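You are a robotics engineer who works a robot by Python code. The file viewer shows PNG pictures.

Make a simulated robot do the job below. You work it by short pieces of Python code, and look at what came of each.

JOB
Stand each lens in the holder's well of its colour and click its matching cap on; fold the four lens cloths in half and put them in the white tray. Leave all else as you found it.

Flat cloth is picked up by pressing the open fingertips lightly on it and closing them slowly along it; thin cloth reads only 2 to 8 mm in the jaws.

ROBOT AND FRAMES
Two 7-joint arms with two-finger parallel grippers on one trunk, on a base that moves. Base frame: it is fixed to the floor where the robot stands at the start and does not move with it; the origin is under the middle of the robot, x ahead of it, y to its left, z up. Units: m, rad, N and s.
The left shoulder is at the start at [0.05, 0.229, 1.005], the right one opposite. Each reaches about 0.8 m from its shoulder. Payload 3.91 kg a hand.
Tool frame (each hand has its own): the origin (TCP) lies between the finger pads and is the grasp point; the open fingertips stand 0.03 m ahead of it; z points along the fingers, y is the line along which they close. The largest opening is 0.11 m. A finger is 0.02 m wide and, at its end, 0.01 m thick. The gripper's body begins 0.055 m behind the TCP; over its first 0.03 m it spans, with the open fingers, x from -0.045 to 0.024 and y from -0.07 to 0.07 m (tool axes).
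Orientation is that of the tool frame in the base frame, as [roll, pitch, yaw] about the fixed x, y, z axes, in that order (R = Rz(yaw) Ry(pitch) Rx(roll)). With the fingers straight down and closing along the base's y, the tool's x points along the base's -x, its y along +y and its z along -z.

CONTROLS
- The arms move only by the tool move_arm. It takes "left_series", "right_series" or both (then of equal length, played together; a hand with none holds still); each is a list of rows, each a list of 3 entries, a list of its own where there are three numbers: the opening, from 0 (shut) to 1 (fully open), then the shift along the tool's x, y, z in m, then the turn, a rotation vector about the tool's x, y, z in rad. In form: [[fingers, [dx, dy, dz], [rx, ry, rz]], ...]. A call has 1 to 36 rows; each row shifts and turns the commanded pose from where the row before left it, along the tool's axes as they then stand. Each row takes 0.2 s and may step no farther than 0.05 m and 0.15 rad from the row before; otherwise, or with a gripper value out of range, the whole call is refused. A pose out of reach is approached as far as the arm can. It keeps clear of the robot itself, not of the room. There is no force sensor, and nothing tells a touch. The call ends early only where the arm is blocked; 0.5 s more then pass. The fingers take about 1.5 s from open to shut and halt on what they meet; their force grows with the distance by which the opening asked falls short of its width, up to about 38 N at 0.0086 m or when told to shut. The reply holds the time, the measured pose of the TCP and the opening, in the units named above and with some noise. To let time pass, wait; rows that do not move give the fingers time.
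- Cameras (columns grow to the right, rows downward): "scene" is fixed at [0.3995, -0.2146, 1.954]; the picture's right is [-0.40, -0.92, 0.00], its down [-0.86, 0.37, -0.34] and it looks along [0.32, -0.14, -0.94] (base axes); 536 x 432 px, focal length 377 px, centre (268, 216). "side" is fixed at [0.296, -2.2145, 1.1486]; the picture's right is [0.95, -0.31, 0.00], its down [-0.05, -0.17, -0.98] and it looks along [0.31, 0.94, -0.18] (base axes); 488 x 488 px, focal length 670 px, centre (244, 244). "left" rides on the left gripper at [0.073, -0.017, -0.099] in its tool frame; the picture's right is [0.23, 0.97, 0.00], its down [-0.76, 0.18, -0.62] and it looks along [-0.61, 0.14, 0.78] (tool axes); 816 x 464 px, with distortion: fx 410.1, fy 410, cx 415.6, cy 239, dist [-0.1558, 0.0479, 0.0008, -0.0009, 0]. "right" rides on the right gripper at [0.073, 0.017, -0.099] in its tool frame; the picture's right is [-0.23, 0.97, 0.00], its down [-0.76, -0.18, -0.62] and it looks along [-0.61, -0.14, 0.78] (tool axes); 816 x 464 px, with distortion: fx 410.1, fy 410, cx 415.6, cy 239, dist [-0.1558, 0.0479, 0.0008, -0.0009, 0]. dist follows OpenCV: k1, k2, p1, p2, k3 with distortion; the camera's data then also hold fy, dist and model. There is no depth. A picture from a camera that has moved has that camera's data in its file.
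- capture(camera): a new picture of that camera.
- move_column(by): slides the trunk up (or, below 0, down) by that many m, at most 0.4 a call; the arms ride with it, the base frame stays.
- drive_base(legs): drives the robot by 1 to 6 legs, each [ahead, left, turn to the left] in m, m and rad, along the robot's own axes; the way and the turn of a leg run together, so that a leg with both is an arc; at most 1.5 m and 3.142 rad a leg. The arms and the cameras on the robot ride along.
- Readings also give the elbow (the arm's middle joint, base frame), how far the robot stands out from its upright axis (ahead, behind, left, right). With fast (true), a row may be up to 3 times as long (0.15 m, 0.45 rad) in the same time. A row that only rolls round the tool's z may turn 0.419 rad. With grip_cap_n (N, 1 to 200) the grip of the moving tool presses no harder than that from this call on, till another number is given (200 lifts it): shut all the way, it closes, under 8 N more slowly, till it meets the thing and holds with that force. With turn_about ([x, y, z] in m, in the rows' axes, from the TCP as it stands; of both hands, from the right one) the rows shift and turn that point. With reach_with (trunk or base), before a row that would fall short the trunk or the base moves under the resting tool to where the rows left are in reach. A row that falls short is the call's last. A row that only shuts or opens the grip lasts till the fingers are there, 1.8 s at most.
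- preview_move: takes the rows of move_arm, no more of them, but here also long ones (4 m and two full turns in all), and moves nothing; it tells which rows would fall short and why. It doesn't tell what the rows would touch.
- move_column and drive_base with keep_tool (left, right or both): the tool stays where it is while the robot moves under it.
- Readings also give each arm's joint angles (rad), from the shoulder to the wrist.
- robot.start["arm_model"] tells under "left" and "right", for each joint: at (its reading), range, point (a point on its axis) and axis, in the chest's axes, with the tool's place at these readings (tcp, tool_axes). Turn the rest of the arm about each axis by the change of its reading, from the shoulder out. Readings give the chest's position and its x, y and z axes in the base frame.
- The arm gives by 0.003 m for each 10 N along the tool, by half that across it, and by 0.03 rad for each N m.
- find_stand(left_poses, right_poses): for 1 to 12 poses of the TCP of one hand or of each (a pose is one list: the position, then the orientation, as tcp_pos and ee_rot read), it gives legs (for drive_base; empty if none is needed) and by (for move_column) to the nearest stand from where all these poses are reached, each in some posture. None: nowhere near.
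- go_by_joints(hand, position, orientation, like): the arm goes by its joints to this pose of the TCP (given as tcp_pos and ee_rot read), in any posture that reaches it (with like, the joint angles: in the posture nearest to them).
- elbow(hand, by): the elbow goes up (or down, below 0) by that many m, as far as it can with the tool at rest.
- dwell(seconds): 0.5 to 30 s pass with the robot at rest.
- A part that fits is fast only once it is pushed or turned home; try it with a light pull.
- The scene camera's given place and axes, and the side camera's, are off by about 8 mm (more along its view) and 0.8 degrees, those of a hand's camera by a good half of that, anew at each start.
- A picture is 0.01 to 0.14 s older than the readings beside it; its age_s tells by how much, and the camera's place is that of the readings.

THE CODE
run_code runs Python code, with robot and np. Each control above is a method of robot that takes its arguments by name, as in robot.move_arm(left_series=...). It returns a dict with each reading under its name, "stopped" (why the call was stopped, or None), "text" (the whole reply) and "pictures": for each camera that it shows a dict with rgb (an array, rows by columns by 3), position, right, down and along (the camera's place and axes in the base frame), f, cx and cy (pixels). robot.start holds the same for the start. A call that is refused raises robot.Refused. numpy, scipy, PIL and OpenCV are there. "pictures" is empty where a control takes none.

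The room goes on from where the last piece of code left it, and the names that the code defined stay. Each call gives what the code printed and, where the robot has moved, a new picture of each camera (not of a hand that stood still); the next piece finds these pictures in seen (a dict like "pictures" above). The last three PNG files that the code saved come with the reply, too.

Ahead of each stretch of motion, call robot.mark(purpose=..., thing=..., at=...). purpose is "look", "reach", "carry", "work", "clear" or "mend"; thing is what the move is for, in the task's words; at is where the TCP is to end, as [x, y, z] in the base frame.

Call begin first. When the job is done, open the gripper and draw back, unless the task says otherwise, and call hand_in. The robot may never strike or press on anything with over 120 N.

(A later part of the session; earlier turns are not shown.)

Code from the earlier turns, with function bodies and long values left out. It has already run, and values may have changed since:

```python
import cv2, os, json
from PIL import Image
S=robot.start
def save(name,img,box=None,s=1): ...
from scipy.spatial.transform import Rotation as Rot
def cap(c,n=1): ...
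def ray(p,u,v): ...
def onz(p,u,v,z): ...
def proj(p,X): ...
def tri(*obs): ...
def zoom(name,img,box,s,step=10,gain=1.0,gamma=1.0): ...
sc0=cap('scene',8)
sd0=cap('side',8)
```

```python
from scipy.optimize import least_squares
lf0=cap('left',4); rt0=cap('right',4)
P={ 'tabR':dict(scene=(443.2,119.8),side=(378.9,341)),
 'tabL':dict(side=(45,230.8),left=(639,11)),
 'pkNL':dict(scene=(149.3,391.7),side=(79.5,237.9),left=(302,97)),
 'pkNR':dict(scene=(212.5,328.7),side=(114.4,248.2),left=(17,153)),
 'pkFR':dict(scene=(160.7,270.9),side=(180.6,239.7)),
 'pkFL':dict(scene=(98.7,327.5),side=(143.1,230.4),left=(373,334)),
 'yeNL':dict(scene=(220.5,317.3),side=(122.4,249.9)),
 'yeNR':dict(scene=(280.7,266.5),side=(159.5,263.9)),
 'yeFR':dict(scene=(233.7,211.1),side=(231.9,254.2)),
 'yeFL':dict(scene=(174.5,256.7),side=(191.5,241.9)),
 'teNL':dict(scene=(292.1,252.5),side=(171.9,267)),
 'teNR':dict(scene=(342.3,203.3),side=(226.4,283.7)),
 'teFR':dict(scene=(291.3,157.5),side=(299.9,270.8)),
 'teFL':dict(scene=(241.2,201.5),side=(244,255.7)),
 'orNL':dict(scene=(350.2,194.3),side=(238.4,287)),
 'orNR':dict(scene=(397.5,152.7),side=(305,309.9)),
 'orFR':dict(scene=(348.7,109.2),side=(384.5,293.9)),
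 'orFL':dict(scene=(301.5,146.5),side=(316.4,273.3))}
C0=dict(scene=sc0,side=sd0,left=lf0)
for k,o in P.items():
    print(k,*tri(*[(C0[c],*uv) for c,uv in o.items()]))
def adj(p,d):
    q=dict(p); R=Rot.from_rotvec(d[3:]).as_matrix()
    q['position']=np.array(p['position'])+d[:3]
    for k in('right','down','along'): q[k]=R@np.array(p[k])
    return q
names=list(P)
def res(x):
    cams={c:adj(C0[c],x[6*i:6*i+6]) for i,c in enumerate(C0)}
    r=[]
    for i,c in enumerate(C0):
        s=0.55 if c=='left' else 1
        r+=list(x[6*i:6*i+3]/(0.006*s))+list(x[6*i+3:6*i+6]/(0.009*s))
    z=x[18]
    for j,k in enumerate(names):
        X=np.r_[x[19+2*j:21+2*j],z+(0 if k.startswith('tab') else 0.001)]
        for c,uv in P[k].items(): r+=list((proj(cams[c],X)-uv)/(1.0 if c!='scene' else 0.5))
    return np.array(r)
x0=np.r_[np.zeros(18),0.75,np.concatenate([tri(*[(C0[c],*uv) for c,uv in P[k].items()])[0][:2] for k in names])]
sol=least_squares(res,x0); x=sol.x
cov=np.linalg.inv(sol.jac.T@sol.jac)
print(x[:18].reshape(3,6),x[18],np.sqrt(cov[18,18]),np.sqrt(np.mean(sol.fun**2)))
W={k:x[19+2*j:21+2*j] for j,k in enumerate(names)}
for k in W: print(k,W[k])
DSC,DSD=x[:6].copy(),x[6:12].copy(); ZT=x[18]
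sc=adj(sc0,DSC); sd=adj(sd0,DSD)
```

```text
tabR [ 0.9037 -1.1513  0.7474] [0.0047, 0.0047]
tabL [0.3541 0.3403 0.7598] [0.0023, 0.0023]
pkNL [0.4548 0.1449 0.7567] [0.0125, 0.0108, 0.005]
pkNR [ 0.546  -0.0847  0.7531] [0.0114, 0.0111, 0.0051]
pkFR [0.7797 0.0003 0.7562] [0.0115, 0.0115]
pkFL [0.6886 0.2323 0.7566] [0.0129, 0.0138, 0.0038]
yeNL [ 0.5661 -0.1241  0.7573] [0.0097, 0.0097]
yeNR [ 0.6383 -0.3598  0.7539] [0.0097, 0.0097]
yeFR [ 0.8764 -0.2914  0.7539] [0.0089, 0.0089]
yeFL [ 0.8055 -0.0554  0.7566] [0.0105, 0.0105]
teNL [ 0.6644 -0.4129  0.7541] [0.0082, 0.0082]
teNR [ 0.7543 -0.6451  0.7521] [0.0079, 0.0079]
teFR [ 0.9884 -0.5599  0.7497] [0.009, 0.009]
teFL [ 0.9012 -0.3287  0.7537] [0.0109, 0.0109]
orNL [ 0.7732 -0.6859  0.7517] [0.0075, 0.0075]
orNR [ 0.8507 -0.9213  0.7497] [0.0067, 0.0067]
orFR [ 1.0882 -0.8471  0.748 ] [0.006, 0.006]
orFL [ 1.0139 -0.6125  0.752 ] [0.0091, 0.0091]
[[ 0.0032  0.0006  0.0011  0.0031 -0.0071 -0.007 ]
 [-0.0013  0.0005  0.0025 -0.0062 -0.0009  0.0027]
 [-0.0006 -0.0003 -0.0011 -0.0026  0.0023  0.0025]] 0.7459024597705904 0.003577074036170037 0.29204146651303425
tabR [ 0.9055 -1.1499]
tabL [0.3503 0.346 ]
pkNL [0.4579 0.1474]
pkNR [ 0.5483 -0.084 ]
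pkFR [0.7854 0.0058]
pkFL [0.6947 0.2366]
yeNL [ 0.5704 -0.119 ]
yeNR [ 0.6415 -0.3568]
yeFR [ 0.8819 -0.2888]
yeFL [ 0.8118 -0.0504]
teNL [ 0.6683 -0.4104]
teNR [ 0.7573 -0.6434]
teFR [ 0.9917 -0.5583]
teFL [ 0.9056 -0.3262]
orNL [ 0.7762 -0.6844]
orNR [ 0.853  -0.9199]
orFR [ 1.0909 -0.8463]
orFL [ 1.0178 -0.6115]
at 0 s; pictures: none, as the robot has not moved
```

```python
e=W['tabL']-W['tabR']; TH=np.arctan2(e[1],e[0])-np.pi/2; O=(W['tabL']+W['tabR'])/2
print(np.degrees(TH),O,np.linalg.norm(e))
RT=Rot.from_euler('z',TH).as_matrix(); O3=np.r_[O,0]
def toT(X): X=np.array(X,float); return (X-O3)@RT
def toB(X): return np.array(X,float)@RT.T+O3
for k in W: print(k,toT(np.r_[W[k],ZT]))
def pz(x0,y0,s,X,Y): return (x0+X/s-.5,y0+Y/s-.5)
obs={ # scene top centre, side top centre
 'Lred':(pz(240,20,6,957,624),pz(300,220,8,402,583)),
 'Lgreen':(pz(240,20,6,984,493),pz(300,220,8,757,587)),
 'Lyellow':(pz(140,80,8,1166,344),pz(300,220,8,329,241)),
 'Lpurple':(pz(140,80,8,886,243),pz(300,220,8,458,166)),
 'Lblue':(pz(140,80,8,320,756),pz(40,200,5.5,1294,166)),
 'Cpurple':(pz(240,20,6,884,445),pz(300,220,8,994,699)),
 'Cblue':(pz(140,80,8,620,168),pz(300,220,8,649,238)),
 'Cyellow':(pz(140,80,8,289,585),pz(300,220,8,59,166)),
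 'Cgreen':(pz(140,80,8,581,563),pz(40,200,5.5,1491,262)),
 'Cred':(pz(140,80,8,159,742),pz(40,200,5.5,1346,203)),
 'holNR':(pz(140,80,8,908,671),pz(40,200,5.5,1364,287)),
 'holFR':(pz(140,80,8,780,549),pz(40,200,5.5,1480,268)),
 'holNL':(pz(140,80,8,390,1117),pz(40,200,5.5,1032,210)),
 'trNL':(pz(240,20,6,393,636),pz(300,220,8,335,322)),
 'trNR':(pz(240,20,6,781,354),pz(300,220,8,1125,523)),
 'trFL':(pz(240,20,6,93,335),pz(300,220,8,950,228)),
 'signTR':(pz(0,150,7,880,75),pz(140,140,4.5,537,101)),
 'signBR':(pz(0,150,7,1255,535),pz(140,140,4.5,384,460)),
 'signBL':(pz(0,150,7,535,1155),pz(140,140,4.5,82,392)),
}
OB={}
for k,(a,b) in obs.items():
    X,r=tri((sc,*a),(sd,*b)); OB[k]=X; print(k,X,toT(X),round(X[2]-ZT,4),r)
for k,uv in dict(red=(381,999),blue=(486,910),green=(591,822),yellow=(693,736),purple=(795,653)).items():
    X=onz(sc,*pz(140,80,8,*uv),ZT+0.025); OB['W'+k]=X; print(k,X,toT(X))
print('holFL',toT(onz(sc,*pz(140,80,8,263,983),ZT+0.025)))
print('trFR',toT(onz(sc,*pz(240,20,6,466,86),ZT+0.042)))
print('far edge',toT(onz(sc,*pz(140,80,8,0,550),ZT)))
print('robot',toT([0,0,0]),toT(S['left_tcp_pos']),toT(S['right_tcp_pos']))
```

```text
20.360978145002715 [ 0.6279 -0.402 ] 1.5955355655360246
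tabR [ 0.     -0.7978  0.7459]
tabL [-0.      0.7978  0.7459]
pkNL [0.0318 0.5742 0.7459]
pkNR [0.036  0.3258 0.7459]
pkFR [0.2896 0.3275 0.7459]
pkFL [0.2848 0.5754 0.7459]
yeNL [0.0446 0.2853 0.7459]
yeNR [0.0285 0.0376 0.7459]
yeFR [0.2775 0.0177 0.7459]
yeFL [0.2948 0.2655 0.7459]
teNL [ 0.035  -0.022   0.7459]
teNR [ 0.0374 -0.2714  0.7459]
teFR [ 0.2867 -0.2732  0.7459]
teFL [ 0.2867 -0.0256  0.7459]
orNL [ 0.0408 -0.3164  0.7459]
orNR [ 0.0308 -0.5639  0.7459]
orFR [ 0.2795 -0.5777  0.7459]
orFL [ 0.2926 -0.3321  0.7459]
Lred [ 0.9387 -0.9612  0.7897] [ 0.0968 -0.6325  0.7897] 0.0438 [0.0001, 0.0001]
Lgreen [ 1.0107 -1.0202  0.7974] [ 0.1438 -0.7129  0.7974] 0.0515 [0.0003, 0.0003]
Lyellow [ 1.1016 -0.5823  0.8034] [ 0.3814 -0.3339  0.8034] 0.0575 [0.0002, 0.0002]
Lpurple [ 1.1995 -0.4874  0.808 ] [ 0.5061 -0.279   0.808 ] 0.0621 [0.0002, 0.0002]
Lblue [ 1.065  -0.1669  0.7956] [0.4916 0.0683 0.7956] 0.0497 [0.0002, 0.0002]
Cpurple [ 1.0905 -1.0094  0.7572] [ 0.2224 -0.7305  0.7572] 0.0113 [0.0009, 0.0009]
Cblue [ 1.3276 -0.4002  0.7572] [ 0.6566 -0.2418  0.7572] 0.0113 [0.0011, 0.0011]
Cyellow [ 1.1747 -0.1808  0.7568] [0.5896 0.0171 0.7568] 0.0109 [0.0002, 0.0002]
Cgreen [ 1.1324 -0.3061  0.7578] [ 0.5064 -0.0857  0.7578] 0.0119 [0.0011, 0.0011]
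Cred [ 1.1229 -0.1026  0.7589] [0.5682 0.1084 0.7589] 0.013 [0.001, 0.001]
holNR [ 1.012  -0.4172  0.772 ] [ 0.3548 -0.1479  0.772 ] 0.0261 [0.0008, 0.0008]
holFR [ 1.0915 -0.3886  0.7727] [ 0.4393 -0.1488  0.7727] 0.0268 [0.0009, 0.0009]
holNL [ 0.9086 -0.1378  0.7715] [0.3551 0.15   0.7715] 0.0256 [0.0008, 0.0008]
trNL [ 1.0711 -0.6475  0.7892] [ 0.3301 -0.3844  0.7892] 0.0433 [0.0012, 0.0012]
trNR [ 1.1598 -0.9637  0.7897] [ 0.3032 -0.7117  0.7897] 0.0438 [0.0011, 0.0011]
trFL [ 1.3517 -0.5702  0.7905] [ 0.6201 -0.4096  0.7905] 0.0446 [0.0016, 0.0016]
signTR [ 1.0475 -0.0492  1.0107] [0.5161 0.1847 1.0107] 0.2648 [0.0011, 0.0011]
signBR [ 0.9098 -0.0993  0.7505] [0.3696 0.1857 0.7505] 0.0046 [0.0031, 0.0031]
signBL [0.76   0.29   0.7506] [0.3646 0.6027 0.7506] 0.0047 [0.0002, 0.0002]
red [ 0.9599 -0.152   0.7709] [0.3982 0.1188 0.7709]
blue [ 0.9806 -0.207   0.7709] [0.3985 0.06   0.7709]
green [ 1.0013 -0.2631  0.7709] [0.3984 0.0002 0.7709]
yellow [ 1.0222 -0.3189  0.7709] [ 0.3985 -0.0593  0.7709]
purple [ 1.042  -0.3753  0.7709] [ 0.3975 -0.1191  0.7709]
holFL [0.439  0.1501 0.7709]
trFR [ 0.5956 -0.731   0.7879]
far edge [0.7037 0.0983 0.7459]
robot [-0.4488  0.5953  0.    ] [0.0246 0.6535 0.9216] [-0.3378  0.1409  0.9113]
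at 0 s; pictures: none, as the robot has not moved
```

```python
AM=S['arm_model']
def fk(h,q,allpts=False):
    m=AM[h]; T=np.eye(4); pts=[]
    for i in range(7):
        ax=np.array(m['axis'][i]); ax=ax/np.linalg.norm(ax); p=np.array(m['point'][i])
        pts.append(T[:3,:3]@p+T[:3,3])
        R=Rot.from_rotvec(ax*(q[i]-m['at'][i])).as_matrix()
        Ti=np.eye(4); Ti[:3,:3]=R; Ti[:3,3]=p-R@p; T=T@Ti
    X=T[:3,:3]@np.array(m['tcp'])+T[:3,3]; R=T[:3,:3]@np.array(m['tool_axes']).T
    return (X,R,np.array(pts)) if allpts else (X,R)
for h in AM:
    X,R,pts=fk(h,S[h+'_joint angles'],True); print(h,X,Rot.from_matrix(R).as_euler('xyz'),np.linalg.norm(pts[3]-pts[1]),np.linalg.norm(pts[5]-pts[3]),np.linalg.norm(X-pts[5]))
    for q4 in (0.035,0.2,0.4,0.6):
        q=np.array(AM[h]['at']); q[3]=q4; pts=fk(h,q,True)[2]; print(q4,np.linalg.norm(pts[5]-pts[1]))
RD=np.diag([-1.,1,-1])
def toolR(yaw,tilt=0,side=0):
    # yaw: heading (table frame, deg) of the tool's -x; tilt: fingers lean forward along that heading
    return RT@Rot.from_euler('z',np.radians(yaw)).as_matrix()@Rot.from_euler('y',-np.radians(tilt)).as_matrix()@Rot.from_euler('x',np.radians(side)).as_matrix()@RD
def pose6(X,R): return [float(v) for v in np.r_[X,Rot.from_matrix(R).as_euler('xyz')]]
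for nm,ab in dict(Cblue=(0.657,-0.242),Cyel=(0.59,0.017),Cred=(0.568,0.108),well=(0.398,0)).items():
    for tilt in(0,30,45):
        r=robot.find_stand(right_poses=[pose6(toB([*ab,ZT+0.035]),toolR(0,tilt))])
        print(nm,tilt,{k:v for k,v in r.items() if k not in('pictures','text')})
print(r['text'])
zoom('a.png',sd0['rgb'],(0,100,120,488),3,gamma=0.6,step=20)
zoom('b.png',sc0['rgb'],(0,340,536,432),3,gamma=0.6,step=20)
```

```text
left [ 0.4236  0.2195 -0.0829] [ 3.1398  0.0035 -3.1414] 0.3106356368819005 0.30059005633896596 0.1900017105185266
0.035 0.6105218165672406
0.2 0.610862101269945
0.4 0.6057070574590748
0.6 0.5945016886630656
right [ 0.2624 -0.3873 -0.0938] [-3.1401  0.001   3.1314] 0.3106268489890455 0.30060981267936093 0.19000026315844987
0.035 0.6105294917209185
0.2 0.6108754351579391
0.4 0.6057271165937045
0.6 0.5945282628783816
Cblue 0 {'stopped': None, 'legs': None, 'by': None}
Cblue 30 {'stopped': None, 'legs': [[0.45, -0.525, 0.0], [0.0, 0.0, 1.571]], 'by': 0.0}
Cblue 45 {'stopped': None, 'legs': [[0.525, -0.675, 0.0], [0.0, 0.0, 1.571]], 'by': -0.2}
Cyel 0 {'stopped': None, 'legs': [[0.45, -0.525, 0.0], [0.0, 0.0, 1.571]], 'by': 0.0}
Cyel 30 {'stopped': None, 'legs': [[0.375, -0.3, 0.0], [0.0, 0.0, 1.047]], 'by': 0.0}
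Cyel 45 {'stopped': None, 'legs': [[0.375, -0.3, 0.0], [0.0, 0.0, 1.047]], 'by': 0.0}
Cred 0 {'stopped': None, 'legs': [[0.375, -0.375, 0.0], [0.0, 0.0, 1.571]], 'by': 0.0}
Cred 30 {'stopped': None, 'legs': [[0.375, -0.3, 0.0], [0.0, 0.0, 1.047]], 'by': 0.0}
Cred 45 {'stopped': None, 'legs': [[0.3, -0.15, 0.0], [0.0, 0.0, 1.047]], 'by': 0.0}
well 0 {'stopped': None, 'legs': [[0.375, -0.15, 0.0], [0.0, 0.0, 0.524]], 'by': 0.0}
well 30 {'stopped': None, 'legs': [[0.375, -0.15, 0.0], [0.0, 0.0, 0.262]], 'by': 0.0}
well 45 {'stopped': None, 'legs': [[0.3, 0.0, 0.0], [0.0, 0.0, 0.262]], 'by': 0.0}
legs: [[0.3, 0.0, 0.0], [0.0, 0.0, 0.262]]
by: 0.0
at 0 s; pictures: scene, side, a.png, b.png
```

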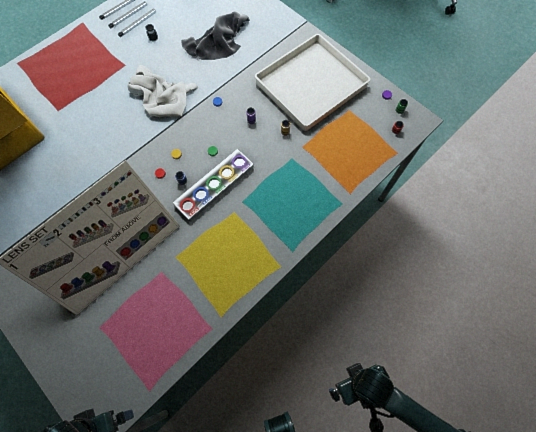

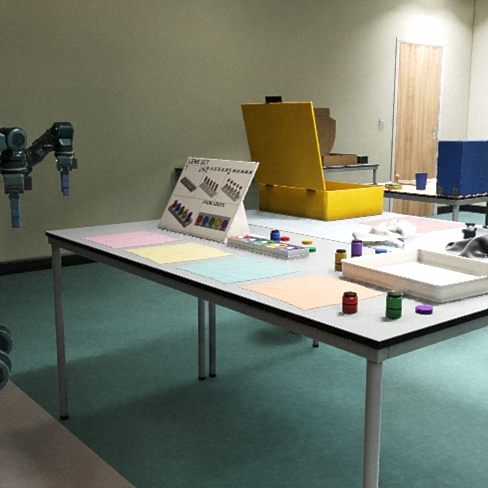

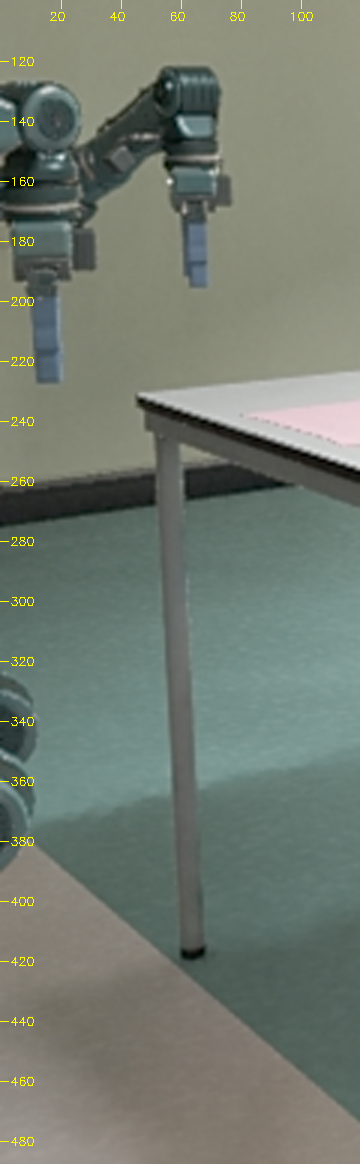

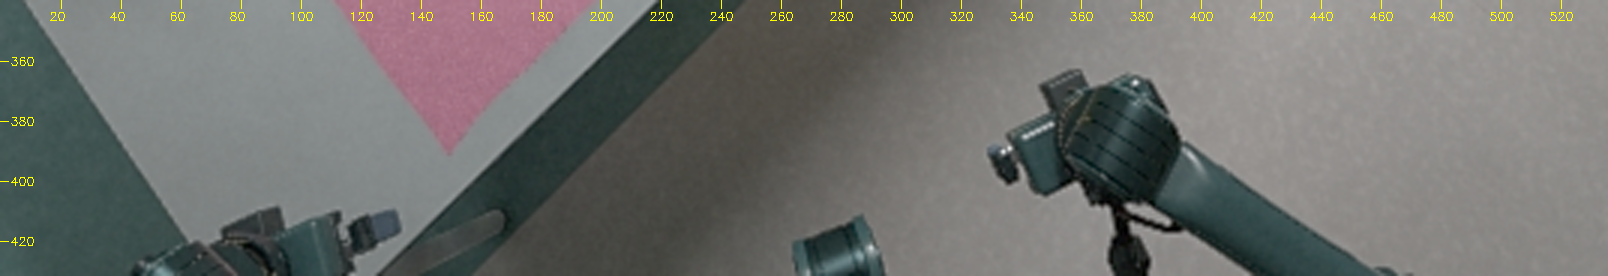

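```python
import time
def stand_of(r):
    if r['legs'] is None: return None
    x=y=h=0
    for a,l,t in r['legs']:
        x+=a*np.cos(h)-l*np.sin(h); y+=a*np.sin(h)+l*np.cos(h); h+=t
    T=toT([x,y,0]); return (round(T[0],3),round(T[1],3),round(np.degrees(h-TH),1),r['by'])
t0=time.time()
for a,b in [(0.60,-0.1),(0.62,-0.1),(0.64,-0.1),(0.62,0.0),(0.635,0.0),(0.62,-0.2),(0.635,-0.2),(0.6,0.1),(0.62,0.1),(0.64,0.1)]:
    r=robot.find_stand(right_poses=[pose6(toB([a,b,ZT+0.035]),toolR(0,0))]); print(a,b,stand_of(r),round(time.time()-t0,1))
for a,b in [(0.44,0.0),(0.46,0),(0.48,0),(0.5,0),(0.46,-0.2),(0.48,-0.2)]:
    r=robot.find_stand(right_poses=[pose6(toB([a,b-0.2,ZT+0.035]),toolR(0,0))],left_poses=[pose6(toB([a,b+0.2,ZT+0.035]),toolR(0,0))]); print('both',a,b,stand_of(r),round(time.time()-t0,1))
```

```text
0.6 -0.1 (np.float64(-0.21), np.float64(-0.053), np.float64(69.7), 0.0) 0.5
0.62 -0.1 None 1.2
0.64 -0.1 None 1.8
0.62 0.0 None 2.4
0.635 0.0 None 2.9
0.62 -0.2 None 3.4
0.635 -0.2 None 4.0
0.6 0.1 None 4.5
0.62 0.1 None 5.2
0.64 0.1 None 5.7
both 0.44 0.0 (np.float64(-0.139), np.float64(-0.08), np.float64(-5.3), 0.0) 6.2
both 0.46 0 None 6.8
both 0.48 0 None 7.4
both 0.5 0 None 7.9
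both 0.46 -0.2 (np.float64(-0.139), np.float64(-0.08), np.float64(-5.3), 0.0) 8.4
both 0.48 -0.2 None 8.8
at 0 s; pictures: scene, side
```

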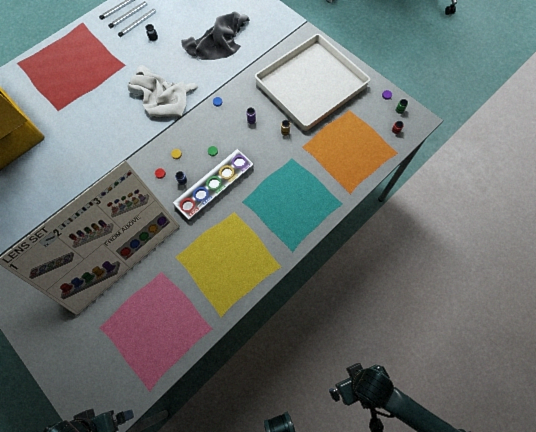

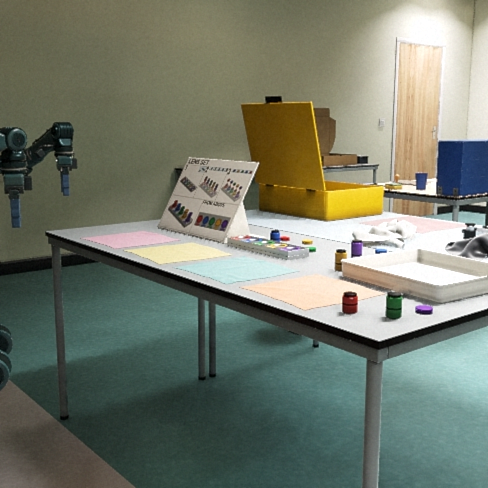

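```python
def fkJ(h,q):
    m=AM[h]; Rw=np.eye(3); tw=np.zeros(3); ps=[];axs=[]
    for i in range(7):
        ax=AX[h][i]; p=PT[h][i]
        ps.append(Rw@p+tw); axs.append(Rw@ax)
        R=cv2.Rodrigues(ax*(q[i]-m['at'][i]))[0]
        tw=Rw@(p-R@p)+tw; Rw=Rw@R
    X=Rw@np.array(m['tcp'])+tw; R=Rw@TA[h]
    ps=np.array(ps);axs=np.array(axs)
    return X,R,np.vstack([np.cross(axs,X-ps).T,axs.T]),ps
AX={h:[np.array(a)/np.linalg.norm(a) for a in AM[h]['axis']] for h in AM}
PT={h:np.array(AM[h]['point']) for h in AM}
TA={h:Rot.from_matrix(np.array(AM[h]['tool_axes']).T).as_matrix() for h in AM}
LIM=np.array(AM['right']['range'])
def ik(h,X,R,q0,it=80):
    q=np.array(q0,float); mid=LIM.mean(1); hw=(LIM[:,1]-LIM[:,0])/2
    for k in range(it):
        x,r,J,ps=fkJ(h,q); e=np.r_[X-x,Rot.from_matrix(R@r.T).as_rotvec()*0.2]; J=J.copy(); J[3:]*=0.2
        Jp=J.T@np.linalg.inv(J@J.T+1e-5*np.eye(6))
        g=-((q-mid)/hw)**5*0.15*(k<it-15)
        dq=Jp@e+(np.eye(7)-Jp@J)@g; n=np.abs(dq).max()
        q=np.clip(q+dq*min(1,0.3/max(n,1e-9)),LIM[:,0]+0.02,LIM[:,1]-0.02)
    x,r,J,ps=fkJ(h,q)
    return q,np.linalg.norm(X-x)+0.2*np.linalg.norm(Rot.from_matrix(R@r.T).as_rotvec()),ps
def chest_of(st,zc=1.005):
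    return np.r_[toB([st[0],st[1],0])[:2],zc],Rot.from_euler('z',TH+np.radians(st[2])).as_matrix()
def ikT(h,st,XT,R,q0,zc=1.005):
    c,Rc=chest_of(st,zc); q,e,ps=ik(h,Rc.T@(toB(XT)-c),Rc.T@R,q0)
    return q,e,toT(Rc@ps[3]+c)
tg=[('Lred',(0.097,-0.632,0.045),-45,0),('Lgreen',(0.144,-0.713,0.05),-45,0),('Lyel',(0.381,-0.334,0.05),30,0),('Lpur',(0.506,-0.279,0.05),30,0),('Lblue',(0.492,0.068,0.045),60,0),
('Wred',(0.398,0.119,0.05),90,0),('Wredhi',(0.398,0.119,0.13),90,0),('Wpur',(0.398,-0.119,0.05),90,0),
('Cpur',(0.222,-0.73,0.032),-45,0),('Cblue',(0.657,-0.242,0.032),0,25),('Cyel',(0.59,0.017,0.032),25,20),('Cred',(0.568,0.108,0.032),35,25),('Cgreen',(0.506,-0.086,0.032),60,0)]
for st in [(-0.205,-0.25,45),(-0.21,-0.18,60),(-0.21,-0.22,60),(-0.21,-0.2,70)]:
    print('stand',st)
    for nm,X,yw,tl in tg:
        q,e,el=ikT('right',st,np.array(X)+[0,0,ZT],toolR(yw,tl),[0.9,1.0,0.6,1.2,-1.2,1.3,-1.5])
        print('  ',nm,round(e,4),q.round(2),el.round(2))
```

```text
stand (-0.205, -0.25, 45)
   Lred 0.0 [-1.13  0.04  1.66  2.33 -1.83  1.95 -2.41] [-0.18 -0.6   0.88]
   Lgreen 0.0 [-1.13  0.26  1.7   1.97 -1.89  1.94 -2.57] [-0.13 -0.64  0.88]
   Lyel 0.0 [-0.36  1.49  0.35  1.88 -1.64  1.59 -2.6 ] [ 0.22 -0.59  0.98]
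   Lpur 0.0 [ 1.44  1.19 -1.44  1.22 -1.62  1.56 -2.86] [ 0.28 -0.48  0.99]
   Lblue 0.1424 [ 1.48  0.22 -1.24  0.35 -1.95  1.58 -2.87] [ 0.24 -0.2   0.98]
   Wred 0.1836 [ 1.52 -0.01 -1.4   0.35 -1.75  1.54 -2.96] [ 0.19 -0.14  0.99]
   Wredhi 0.1919 [ 1.67 -0.11 -1.39  0.12 -1.74  1.64 -2.98] [ 0.17 -0.12  1.04]
   Wpur 0.0839 [ 1.56  0.94 -1.62  1.46 -1.57  1.52 -2.98] [ 0.3 -0.4  1. ]
   Cpur 0.0 [-1.11  0.49  1.59  1.74 -1.95  1.87 -2.54] [-0.06 -0.66  0.89]
   Cblue 0.0 [ 1.45  0.79 -1.53  0.48 -1.79  1.09 -2.61] [ 0.3  -0.36  0.98]
   Cyel 0.0556 [ 1.41  0.38 -1.26  0.41 -2.03  1.21 -2.75] [ 0.27 -0.24  0.96]
   Cred 0.0857 [ 1.44  0.09 -1.19  0.05 -2.08  1.05 -2.98] [ 0.22 -0.16  0.97]
   Cgreen 0.0729 [ 1.51  0.59 -1.58  0.64 -1.57  1.5  -2.98] [ 0.29 -0.3   0.99]
stand (-0.21, -0.18, 60)
   Lred 0.0003 [-1.13 -0.13  1.9   1.89 -1.93  1.94 -2.83] [-0.15 -0.49  0.88]
   Lgreen 0.4085 [ 2.19  2.55 -0.92  1.76 -2.14  1.99 -2.97] [ 0.07 -0.53  0.87]
   Lyel 0.0 [-1.01  0.87  1.32  1.94 -1.84  1.87 -2.95] [ 0.15 -0.51  0.9 ]
   Lpur 0.0097 [ 0.87  1.82 -1.14  1.39 -1.36  1.35 -2.98] [ 0.26 -0.44  1.05]
   Lblue 0.0408 [ 1.53  0.86 -1.58  0.82 -1.56  1.52 -2.98] [ 0.31 -0.17  1.  ]
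   Wred 0.0761 [ 1.55  0.84 -1.6   1.15 -1.56  1.52 -2.98] [ 0.31 -0.17  1.  ]
   Wredhi 0.0776 [ 1.68  0.83 -1.56  1.13 -1.54  1.69 -2.98] [ 0.31 -0.17  1.03]
   Wpur 0.0946 [ 0.28  1.66 -0.41  1.81 -1.52  1.42 -2.98] [ 0.29 -0.4   1.03]
   Cpur 0.0095 [-1.13  0.38  1.9   1.22 -2.13  1.85 -2.98] [ 0.   -0.54  0.89]
   Cblue 0.0 [ 0.82  1.44 -0.86  0.9  -1.83  1.1  -2.6 ] [ 0.3  -0.36  0.98]
   Cyel 0.0 [ 1.41  1.02 -1.46  0.84 -1.77  1.18 -2.68] [ 0.32 -0.23  0.98]
   Cred 0.0 [ 1.44  0.84 -1.52  0.74 -1.75  1.07 -2.76] [ 0.31 -0.17  0.98]
   Cgreen 0.051 [ 1.34  1.32 -1.39  1.23 -1.61  1.51 -2.98] [ 0.32 -0.32  0.99]
stand (-0.21, -0.22, 60)
   Lred 0.0001 [-1.13 -0.19  1.86  2.05 -1.88  1.94 -2.71] [-0.16 -0.52  0.88]
   Lgreen 0.0008 [-1.13  0.08  1.92  1.66 -2.01  1.96 -2.88] [-0.09 -0.56  0.88]
   Lyel 0.0 [-0.95  0.94  1.23  1.97 -1.83  1.87 -2.82] [ 0.17 -0.54  0.9 ]
   Lpur 0.0 [ 0.52  1.78 -0.82  1.4  -1.34  1.32 -2.95] [ 0.27 -0.46  1.05]
   Lblue 0.0584 [ 1.53  0.67 -1.57  0.53 -1.57  1.53 -2.98] [ 0.29 -0.16  0.99]
   Wred 0.0875 [ 1.55  0.69 -1.59  0.93 -1.56  1.53 -2.98] [ 0.3  -0.16  1.  ]
   Wredhi 0.0896 [ 1.68  0.68 -1.57  0.91 -1.55  1.68 -2.98] [ 0.29 -0.16  1.03]
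   Wpur 0.0837 [ 0.91  1.46 -0.91  1.75 -1.64  1.58 -2.98] [ 0.3  -0.4   0.98]
   Cpur 0.0006 [-1.13  0.3   1.84  1.43 -2.06  1.88 -2.86] [-0.02 -0.58  0.89]
   Cblue 0.0 [ 1.05  1.37 -1.07  0.89 -1.88  1.13 -2.54] [ 0.31 -0.38  0.97]
   Cyel 0.0 [ 1.45  0.87 -1.5   0.65 -1.74  1.17 -2.72] [ 0.31 -0.22  0.98]
   Cred 0.0 [ 1.46  0.62 -1.5   0.4  -1.71  1.06 -2.89] [ 0.29 -0.15  0.98]
   Cgreen 0.046 [ 1.44  1.21 -1.5   1.14 -1.59  1.5  -2.98] [ 0.32 -0.32  0.99]
stand (-0.21, -0.2, 70)
   Lred 0.0005 [-1.13 -0.28  1.98  1.81 -1.94  1.92 -2.9 ] [-0.14 -0.47  0.88]
   Lgreen 0.5111 [ 2.2   2.55 -0.62  1.75 -2.16  1.99 -2.98] [ 0.12 -0.49  0.87]
   Lyel 0.0021 [-1.13  0.66  1.48  1.96 -1.83  1.87 -2.98] [ 0.14 -0.5   0.9 ]
   Lpur 0.016 [-1.07  1.09  1.33  1.43 -1.83  1.74 -2.98] [ 0.25 -0.43  0.94]
   Lblue 1.4637 [ 2.95 -0.38 -0.14  0.05 -1.37  1.58 -2.98] [-0.08 -0.16  1.29]
   Wred 0.0661 [ 1.53  1.1  -1.58  1.27 -1.58  1.53 -2.98] [ 0.33 -0.17  1.  ]
   Wredhi 0.0673 [ 1.71  1.08 -1.58  1.25 -1.55  1.7  -2.98] [ 0.33 -0.17  1.03]
   Wpur 0.0982 [-1.05  1.25  1.13  1.88 -1.7   1.67 -2.98] [ 0.28 -0.39  0.96]
   Cpur 0.2472 [ 2.15  2.55 -0.88  1.29 -2.43  1.99 -2.98] [ 0.12 -0.5   0.88]
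   Cblue 0.0 [-0.62  1.32  0.81  0.98 -2.04  1.21 -2.65] [ 0.3  -0.36  0.95]
   Cyel 0.0 [ 1.21  1.28 -1.22  0.98 -1.83  1.21 -2.63] [ 0.33 -0.23  0.97]
   Cred 0.0 [ 1.36  1.12 -1.41  0.91 -1.82  1.09 -2.69] [ 0.33 -0.18  0.98]
   Cgreen 0.0483 [ 0.38  1.58 -0.51  1.32 -1.53  1.45 -2.98] [ 0.32 -0.32  1.  ]
at 0 s; pictures: none, as the robot has not moved
```

```python
tg=[('Lred',(0.097,-0.632,0.045),-40,0),('Lgreen',(0.144,-0.713,0.05),-40,0),('Lyel',(0.381,-0.334,0.05),30,0),('Lpur',(0.506,-0.279,0.05),30,0),('Lblue',(0.492,0.068,0.045),90,0),
('Wred',(0.398,0.119,0.05),90,0),('Wredhi',(0.398,0.119,0.13),90,0),('Wpur',(0.398,-0.119,0.05),90,0),
('Cpur',(0.222,-0.73,0.032),-40,0),('Cblue',(0.657,-0.242,0.032),0,20),('Cyel',(0.59,0.017,0.032),25,15),('Cred',(0.568,0.108,0.032),35,20),('Cred',(0.568,0.108,0.032),60,20),('Cgreen',(0.506,-0.086,0.032),60,0)]
for st in [(-0.21,-0.33,-55),(-0.21,-0.29,-65),(-0.21,-0.25,-70)]:
    c,Rc=chest_of(st); print('stand',st,'shoulder',toT(c+Rc@[0.05,0.229,0]))
    for nm,X,yw,tl in tg:
        q,e,el=ikT('left',st,np.array(X)+[0,0,ZT],toolR(yw,tl),[1.4,1.2,-1.2,1.2,1.6,-1.6,0.5])
        print('  ',nm,round(e,4),q.round(2),el.round(2))
for a,b in [(0.58,-0.2),(0.6,-0.2),(0.6,-0.3),(0.61,-0.25),(0.6,-0.1),(0.61,-0.1),(0.6,0),(0.61,0.0)]:
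    r=robot.find_stand(left_poses=[pose6(toB([a,b,ZT+0.035]),toolR(0,0))]); print(a,b,stand_of(r))
```

```text
stand (-0.21, -0.33, -55) shoulder [ 0.0063 -0.2396  1.005 ]
   Lred 0.0 [ 1.59  0.51 -1.68  1.83  1.57 -1.48  1.58] [ 0.28 -0.39  1.01]
   Lgreen 0.0 [ 1.57  0.36 -1.63  1.39  1.58 -1.51  1.3 ] [ 0.25 -0.43  1.  ]
   Lyel 0.0 [ 1.04  1.65 -1.13  1.9   1.58 -1.47  1.74] [ 0.26 -0.06  1.02]
   Lpur 0.0 [ 1.15  1.54 -1.19  1.35  1.57 -1.52  1.29] [ 0.28 -0.09  1.  ]
   Lblue 0.0 [ 1.33  1.92 -1.65  0.82  1.84 -1.41  1.41] [0.2  0.   1.02]
   Wred 0.0 [ 1.35  2.26 -1.69  1.16  1.82 -1.37  1.4 ] [0.11 0.05 1.04]
   Wredhi 0.0 [ 1.2   2.29 -1.46  1.14  1.86 -1.52  1.39] [0.11 0.05 1.08]
   Wpur 0.0 [ 0.99  2.16 -1.4   1.8   1.82 -1.19  2.15] [0.15 0.02 1.09]
   Cpur 0.0 [ 1.5   0.36 -1.57  1.13  1.52 -1.52  1.03] [ 0.25 -0.43  0.98]
   Cblue 0.0 [ 1.19  1.27 -1.15  0.69  1.33 -1.2   0.38] [ 0.3  -0.16  0.97]
   Cyel 0.0 [ 1.09  1.68 -1.49  0.66  1.83 -1.13  0.37] [ 0.25 -0.05  1.01]
   Cred 0.0 [ 1.43  1.76 -1.84  0.55  1.81 -1.05  0.37] [ 0.24 -0.03  1.01]
   Cred 0.0 [ 0.97  1.63 -1.6   0.39  1.92 -1.12  0.79] [ 0.26 -0.06  1.  ]
   Cgreen 0.0 [ 1.03  1.85 -1.39  1.21  1.84 -1.3   1.34] [ 0.22 -0.02  1.04]
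stand (-0.21, -0.29, -65) shoulder [ 0.0187 -0.2385  1.005 ]
   Lred 0.0 [ 1.58  0.66 -1.65  1.84  1.55 -1.49  1.62] [ 0.28 -0.4   1.  ]
   Lgreen 0.0 [ 1.56  0.51 -1.62  1.41  1.57 -1.52  1.33] [ 0.26 -0.44  1.  ]
   Lyel 0.0 [ 0.93  1.86 -1.14  1.95  1.67 -1.33  1.77] [ 0.27 -0.06  1.05]
   Lpur 0.0 [ 0.97  1.76 -1.17  1.42  1.71 -1.4   1.32] [ 0.28 -0.08  1.03]
   Lblue 0.0 [ 1.46  2.15 -1.7   0.92  1.76 -1.43  1.45] [0.2  0.01 1.02]
   Wred 0.0 [ 1.34  2.47 -1.76  1.23  1.86 -1.32  1.41] [0.11 0.05 1.05]
   Wredhi 0.0 [ 1.27  2.5  -1.54  1.21  1.85 -1.52  1.41] [0.11 0.05 1.08]
   Wpur 0.0 [ 1.03  2.34 -1.54  1.85  1.85 -1.13  2.16] [0.16 0.02 1.11]
   Cpur 0.0 [ 1.49  0.52 -1.55  1.15  1.52 -1.52  1.07] [ 0.26 -0.43  0.98]
   Cblue 0.0 [ 1.03  1.52 -1.19  0.82  1.5  -1.12  0.47] [ 0.31 -0.14  0.99]
   Cyel 0.0 [ 1.49  1.93 -1.77  0.79  1.67 -1.16  0.44] [ 0.25 -0.03  1.01]
   Cred 0.0 [ 1.71  2.04 -1.76  0.7   1.43 -1.16  0.45] [ 0.23 -0.01  0.98]
   Cred 0.0 [ 1.66  1.94 -1.83  0.6   1.43 -1.22  0.9 ] [ 0.25 -0.03  0.99]
   Cgreen 0.0 [ 1.18  2.05 -1.6   1.29  1.86 -1.27  1.37] [ 0.23 -0.01  1.05]
stand (-0.21, -0.25, -70) shoulder [ 0.0223 -0.2187  1.005 ]
   Lred 0.0 [ 1.56  0.69 -1.64  1.75  1.55 -1.5   1.59] [ 0.28 -0.39  1.  ]
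   Lgreen 0.0 [ 1.55  0.53 -1.59  1.3   1.56 -1.53  1.29] [ 0.25 -0.43  1.  ]
   Lyel 0.0 [ 0.93  1.89 -1.16  1.94  1.68 -1.31  1.82] [ 0.28 -0.06  1.06]
   Lpur 0.0 [ 0.96  1.82 -1.21  1.42  1.75 -1.37  1.36] [ 0.29 -0.07  1.04]
   Lblue 0.0 [ 1.43  2.26 -1.72  1.03  1.78 -1.4   1.53] [0.2  0.04 1.03]
   Wred 0.0056 [ 1.22  2.55 -1.84  1.33  1.99 -1.21  1.45] [0.12 0.07 1.08]
   Wredhi 0.0485 [ 1.24  2.55 -1.58  1.31  1.89 -1.48  1.47] [0.12 0.06 1.08]
   Wpur 0.0 [ 1.    2.39 -1.56  1.89  1.87 -1.09  2.22] [0.17 0.03 1.12]
   Cpur 0.0 [ 1.48  0.53 -1.52  1.03  1.5  -1.53  1.03] [ 0.25 -0.43  0.98]
   Cblue 0.0 [ 1.01  1.59 -1.24  0.85  1.56 -1.09  0.52] [ 0.32 -0.13  1.  ]
   Cyel 0.0 [ 1.51  2.04 -1.76  0.89  1.61 -1.17  0.53] [ 0.25 -0.01  1.01]
   Cred 0.0 [ 1.65  2.17 -1.75  0.84  1.43 -1.16  0.56] [0.22 0.02 0.99]
   Cred 0.0 [ 1.59  2.07 -1.8   0.75  1.42 -1.23  1.01] [0.24 0.   1.  ]
   Cgreen 0.0 [ 1.21  2.13 -1.64  1.34  1.85 -1.26  1.43] [0.23 0.   1.06]
0.58 -0.2 (np.float64(-0.21), np.float64(-0.053), np.float64(-80.3), 0.0)
0.6 -0.2 None
0.6 -0.3 None
0.61 -0.25 None
0.6 -0.1 (np.float64(-0.21), np.float64(-0.053), np.float64(-80.3), 0.0)
0.61 -0.1 None
0.6 0 (np.float64(-0.183), np.float64(0.017), np.float64(-80.3), -0.2)
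0.61 0.0 None
at 0 s; pictures: scene, side
```

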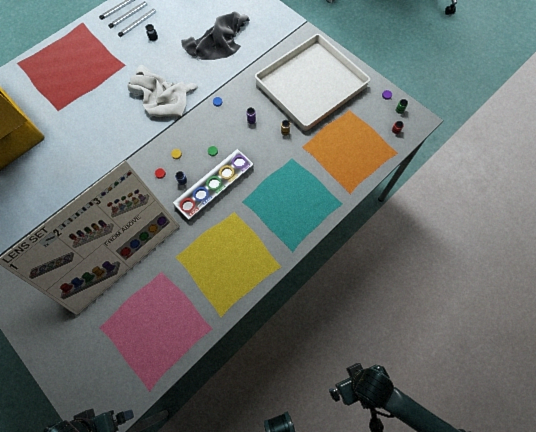

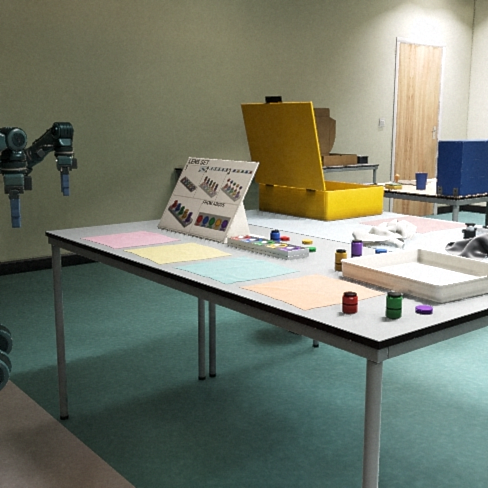

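```python
LAST=dict(S)
def upd(r):
    global LAST
    LAST=dict(LAST); LAST.update({k:v for k,v in r.items()}); return r
def base_now():
    x,y,h=LAST['robot x, y, heading']; T=toT([x,y,0]); return np.array([T[0],T[1],np.degrees(h-TH)])
def leg(frm,to):
    h=np.radians(frm[2]); th=np.radians(to[2]-frm[2]); d=np.array(to[:2])-np.array(frm[:2])
    d=np.array([[np.cos(h),np.sin(h)],[-np.sin(h),np.cos(h)]])@d
    if abs(th)>1e-4:
        V=np.array([[np.sin(th),-(1-np.cos(th))],[1-np.cos(th),np.sin(th)]])/th; d=np.linalg.solve(V,d)
    return [float(d[0]),float(d[1]),float(th)]
def mark(p,thing,XT): robot.mark(purpose=p,thing=thing,at=[round(float(v),3) for v in toB(XT)])
mark('reach','red lens',[0.097,-0.632,ZT+0.05])
l=leg(base_now(),(-0.36,0.10,-55)); print(base_now(),l)
r=upd(robot.drive_base(legs=[l])); print(r['text']); print(base_now())
```

```text
[ -0.4504   0.5971 -20.361 ] [0.3811461865029168, -0.3433480270686092, -0.6045649810399764]
clock: 3.5
left_tcp_pos: [0.7255, -0.5024, 0.9215]
left_ee_rot: [3.138, 0.002, 2.529]
left_grip_width: 0.11
left_joint angles: [1.424, 0.822, -1.03, 1.897, 1.611, -2.014, 1.054]
left_elbow: [0.7309, -0.2309, 0.983]
right_tcp_pos: [0.2449, -0.906, 0.9107]
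right_ee_rot: [-3.141, 0.0, 2.519]
right_grip_width: 0.11
right_joint angles: [0.909, 1.855, -0.623, 2.316, -1.236, 1.672, -2.569]
right_elbow: [-0.052, -0.8711, 1.0641]
trunk travel left (down, up): [-0.225, 0.278]
robot x, y, heading: [0.2522, -0.4367, -0.61]
stands out: [0.47, 0.3, 0.52, 0.6]
chest position: [0.2528, -0.4383, 1.0049]
chest axes: [[0.8182, -0.5749, -0.0007], [0.5749, 0.8182, 0.0004], [0.0004, -0.0008, 1.0]]
[ -0.3643   0.0981 -55.3114]
at 3 s; pictures: scene, right, left, side
```

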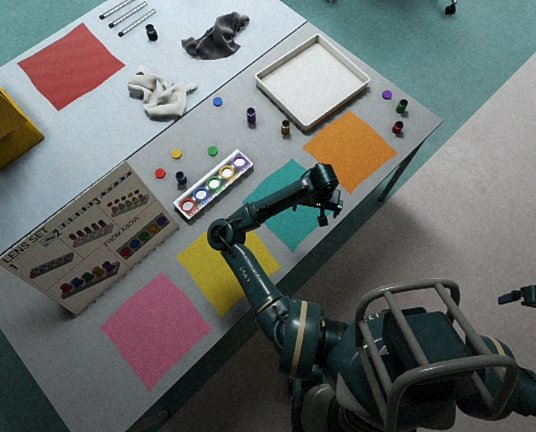

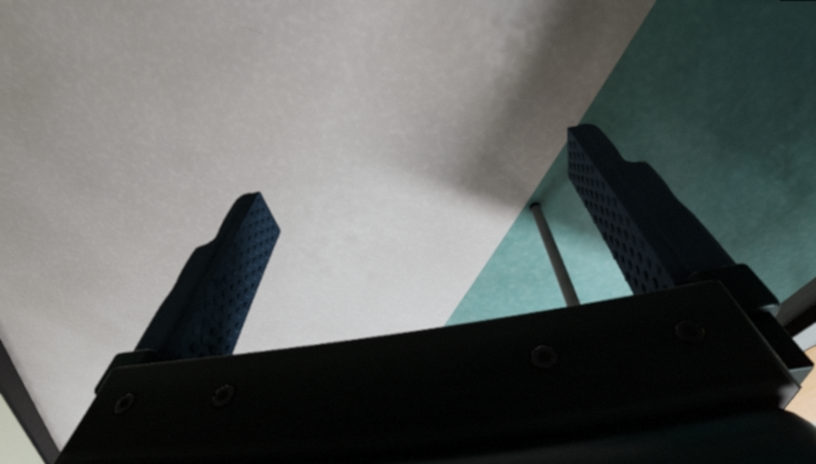

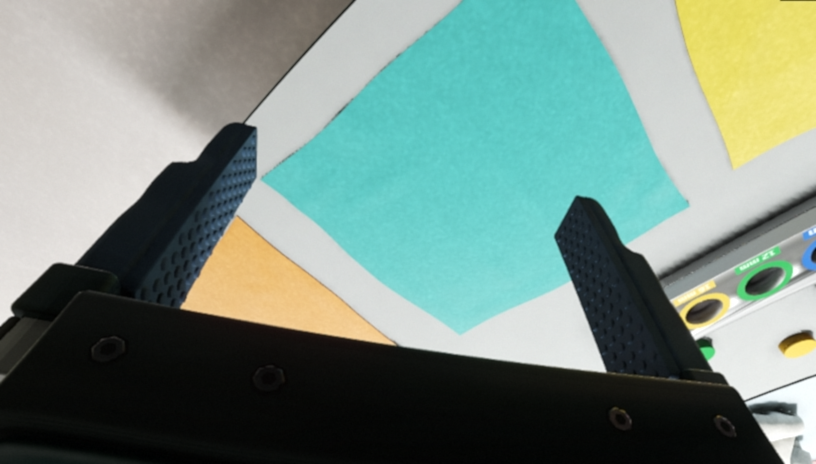

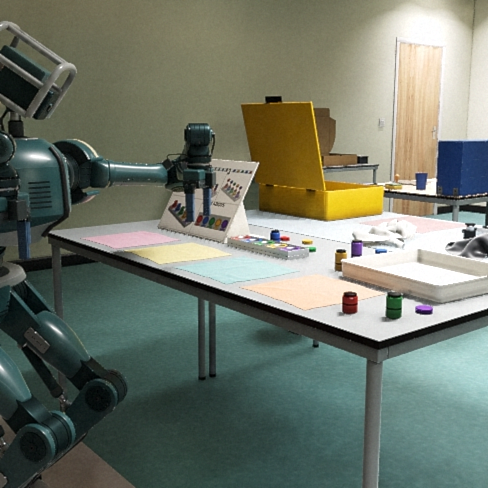

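```python
PICS={}
def snap(name,c='left',n=3):
    p=cap(c,n); p['tcp']=np.array(LAST[c+'_tcp_pos']) if c in('left','right') else None
    p['rot']=np.array(LAST[c+'_ee_rot']) if c in('left','right') else None
    p['grip']=LAST.get(c+'_grip_width'); PICS[name]=p; return p
PICS['L0']=lf0
p=snap('L1'); zoom('a.png',p['rgb'],(640,180,816,400),6,step=20)
q=cap('side',3); zoom('b.png',q['rgb'],(0,100,240,488),3,gamma=0.7,step=20)
l=leg(base_now(),(-0.21,-0.30,-55)); print(l)
r=upd(robot.drive_base(legs=[l])); print(r['text']); print(base_now())
```

```text
[0.41491471012819436, -0.10084053312565881, 0.005435018960023494]
clock: 6.3
left_tcp_pos: [1.0071, -0.8161, 0.9218]
left_ee_rot: [3.14, 0.003, 2.536]
left_grip_width: 0.11
left_joint angles: [1.424, 0.824, -1.028, 1.897, 1.611, -2.014, 1.054]
left_elbow: [1.011, -0.5451, 0.9829]
right_tcp_pos: [0.5297, -1.2234, 0.9107]
right_ee_rot: [-3.14, 0.0, 2.527]
right_grip_width: 0.11
right_joint angles: [0.909, 1.855, -0.623, 2.316, -1.237, 1.672, -2.569]
right_elbow: [0.2331, -1.1921, 1.064]
trunk travel left (down, up): [-0.225, 0.278]
robot x, y, heading: [0.53, -0.7529, -0.605]
stands out: [0.47, 0.3, 0.52, 0.6]
chest position: [0.534, -0.7558, 1.0051]
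chest axes: [[0.8228, -0.5683, -0.0001], [0.5683, 0.8228, 0.0001], [0.0, -0.0002, 1.0]]
[ -0.2139  -0.295  -55.0249]
at 6 s; pictures: scene, right, left, side, a.png, b.png
```

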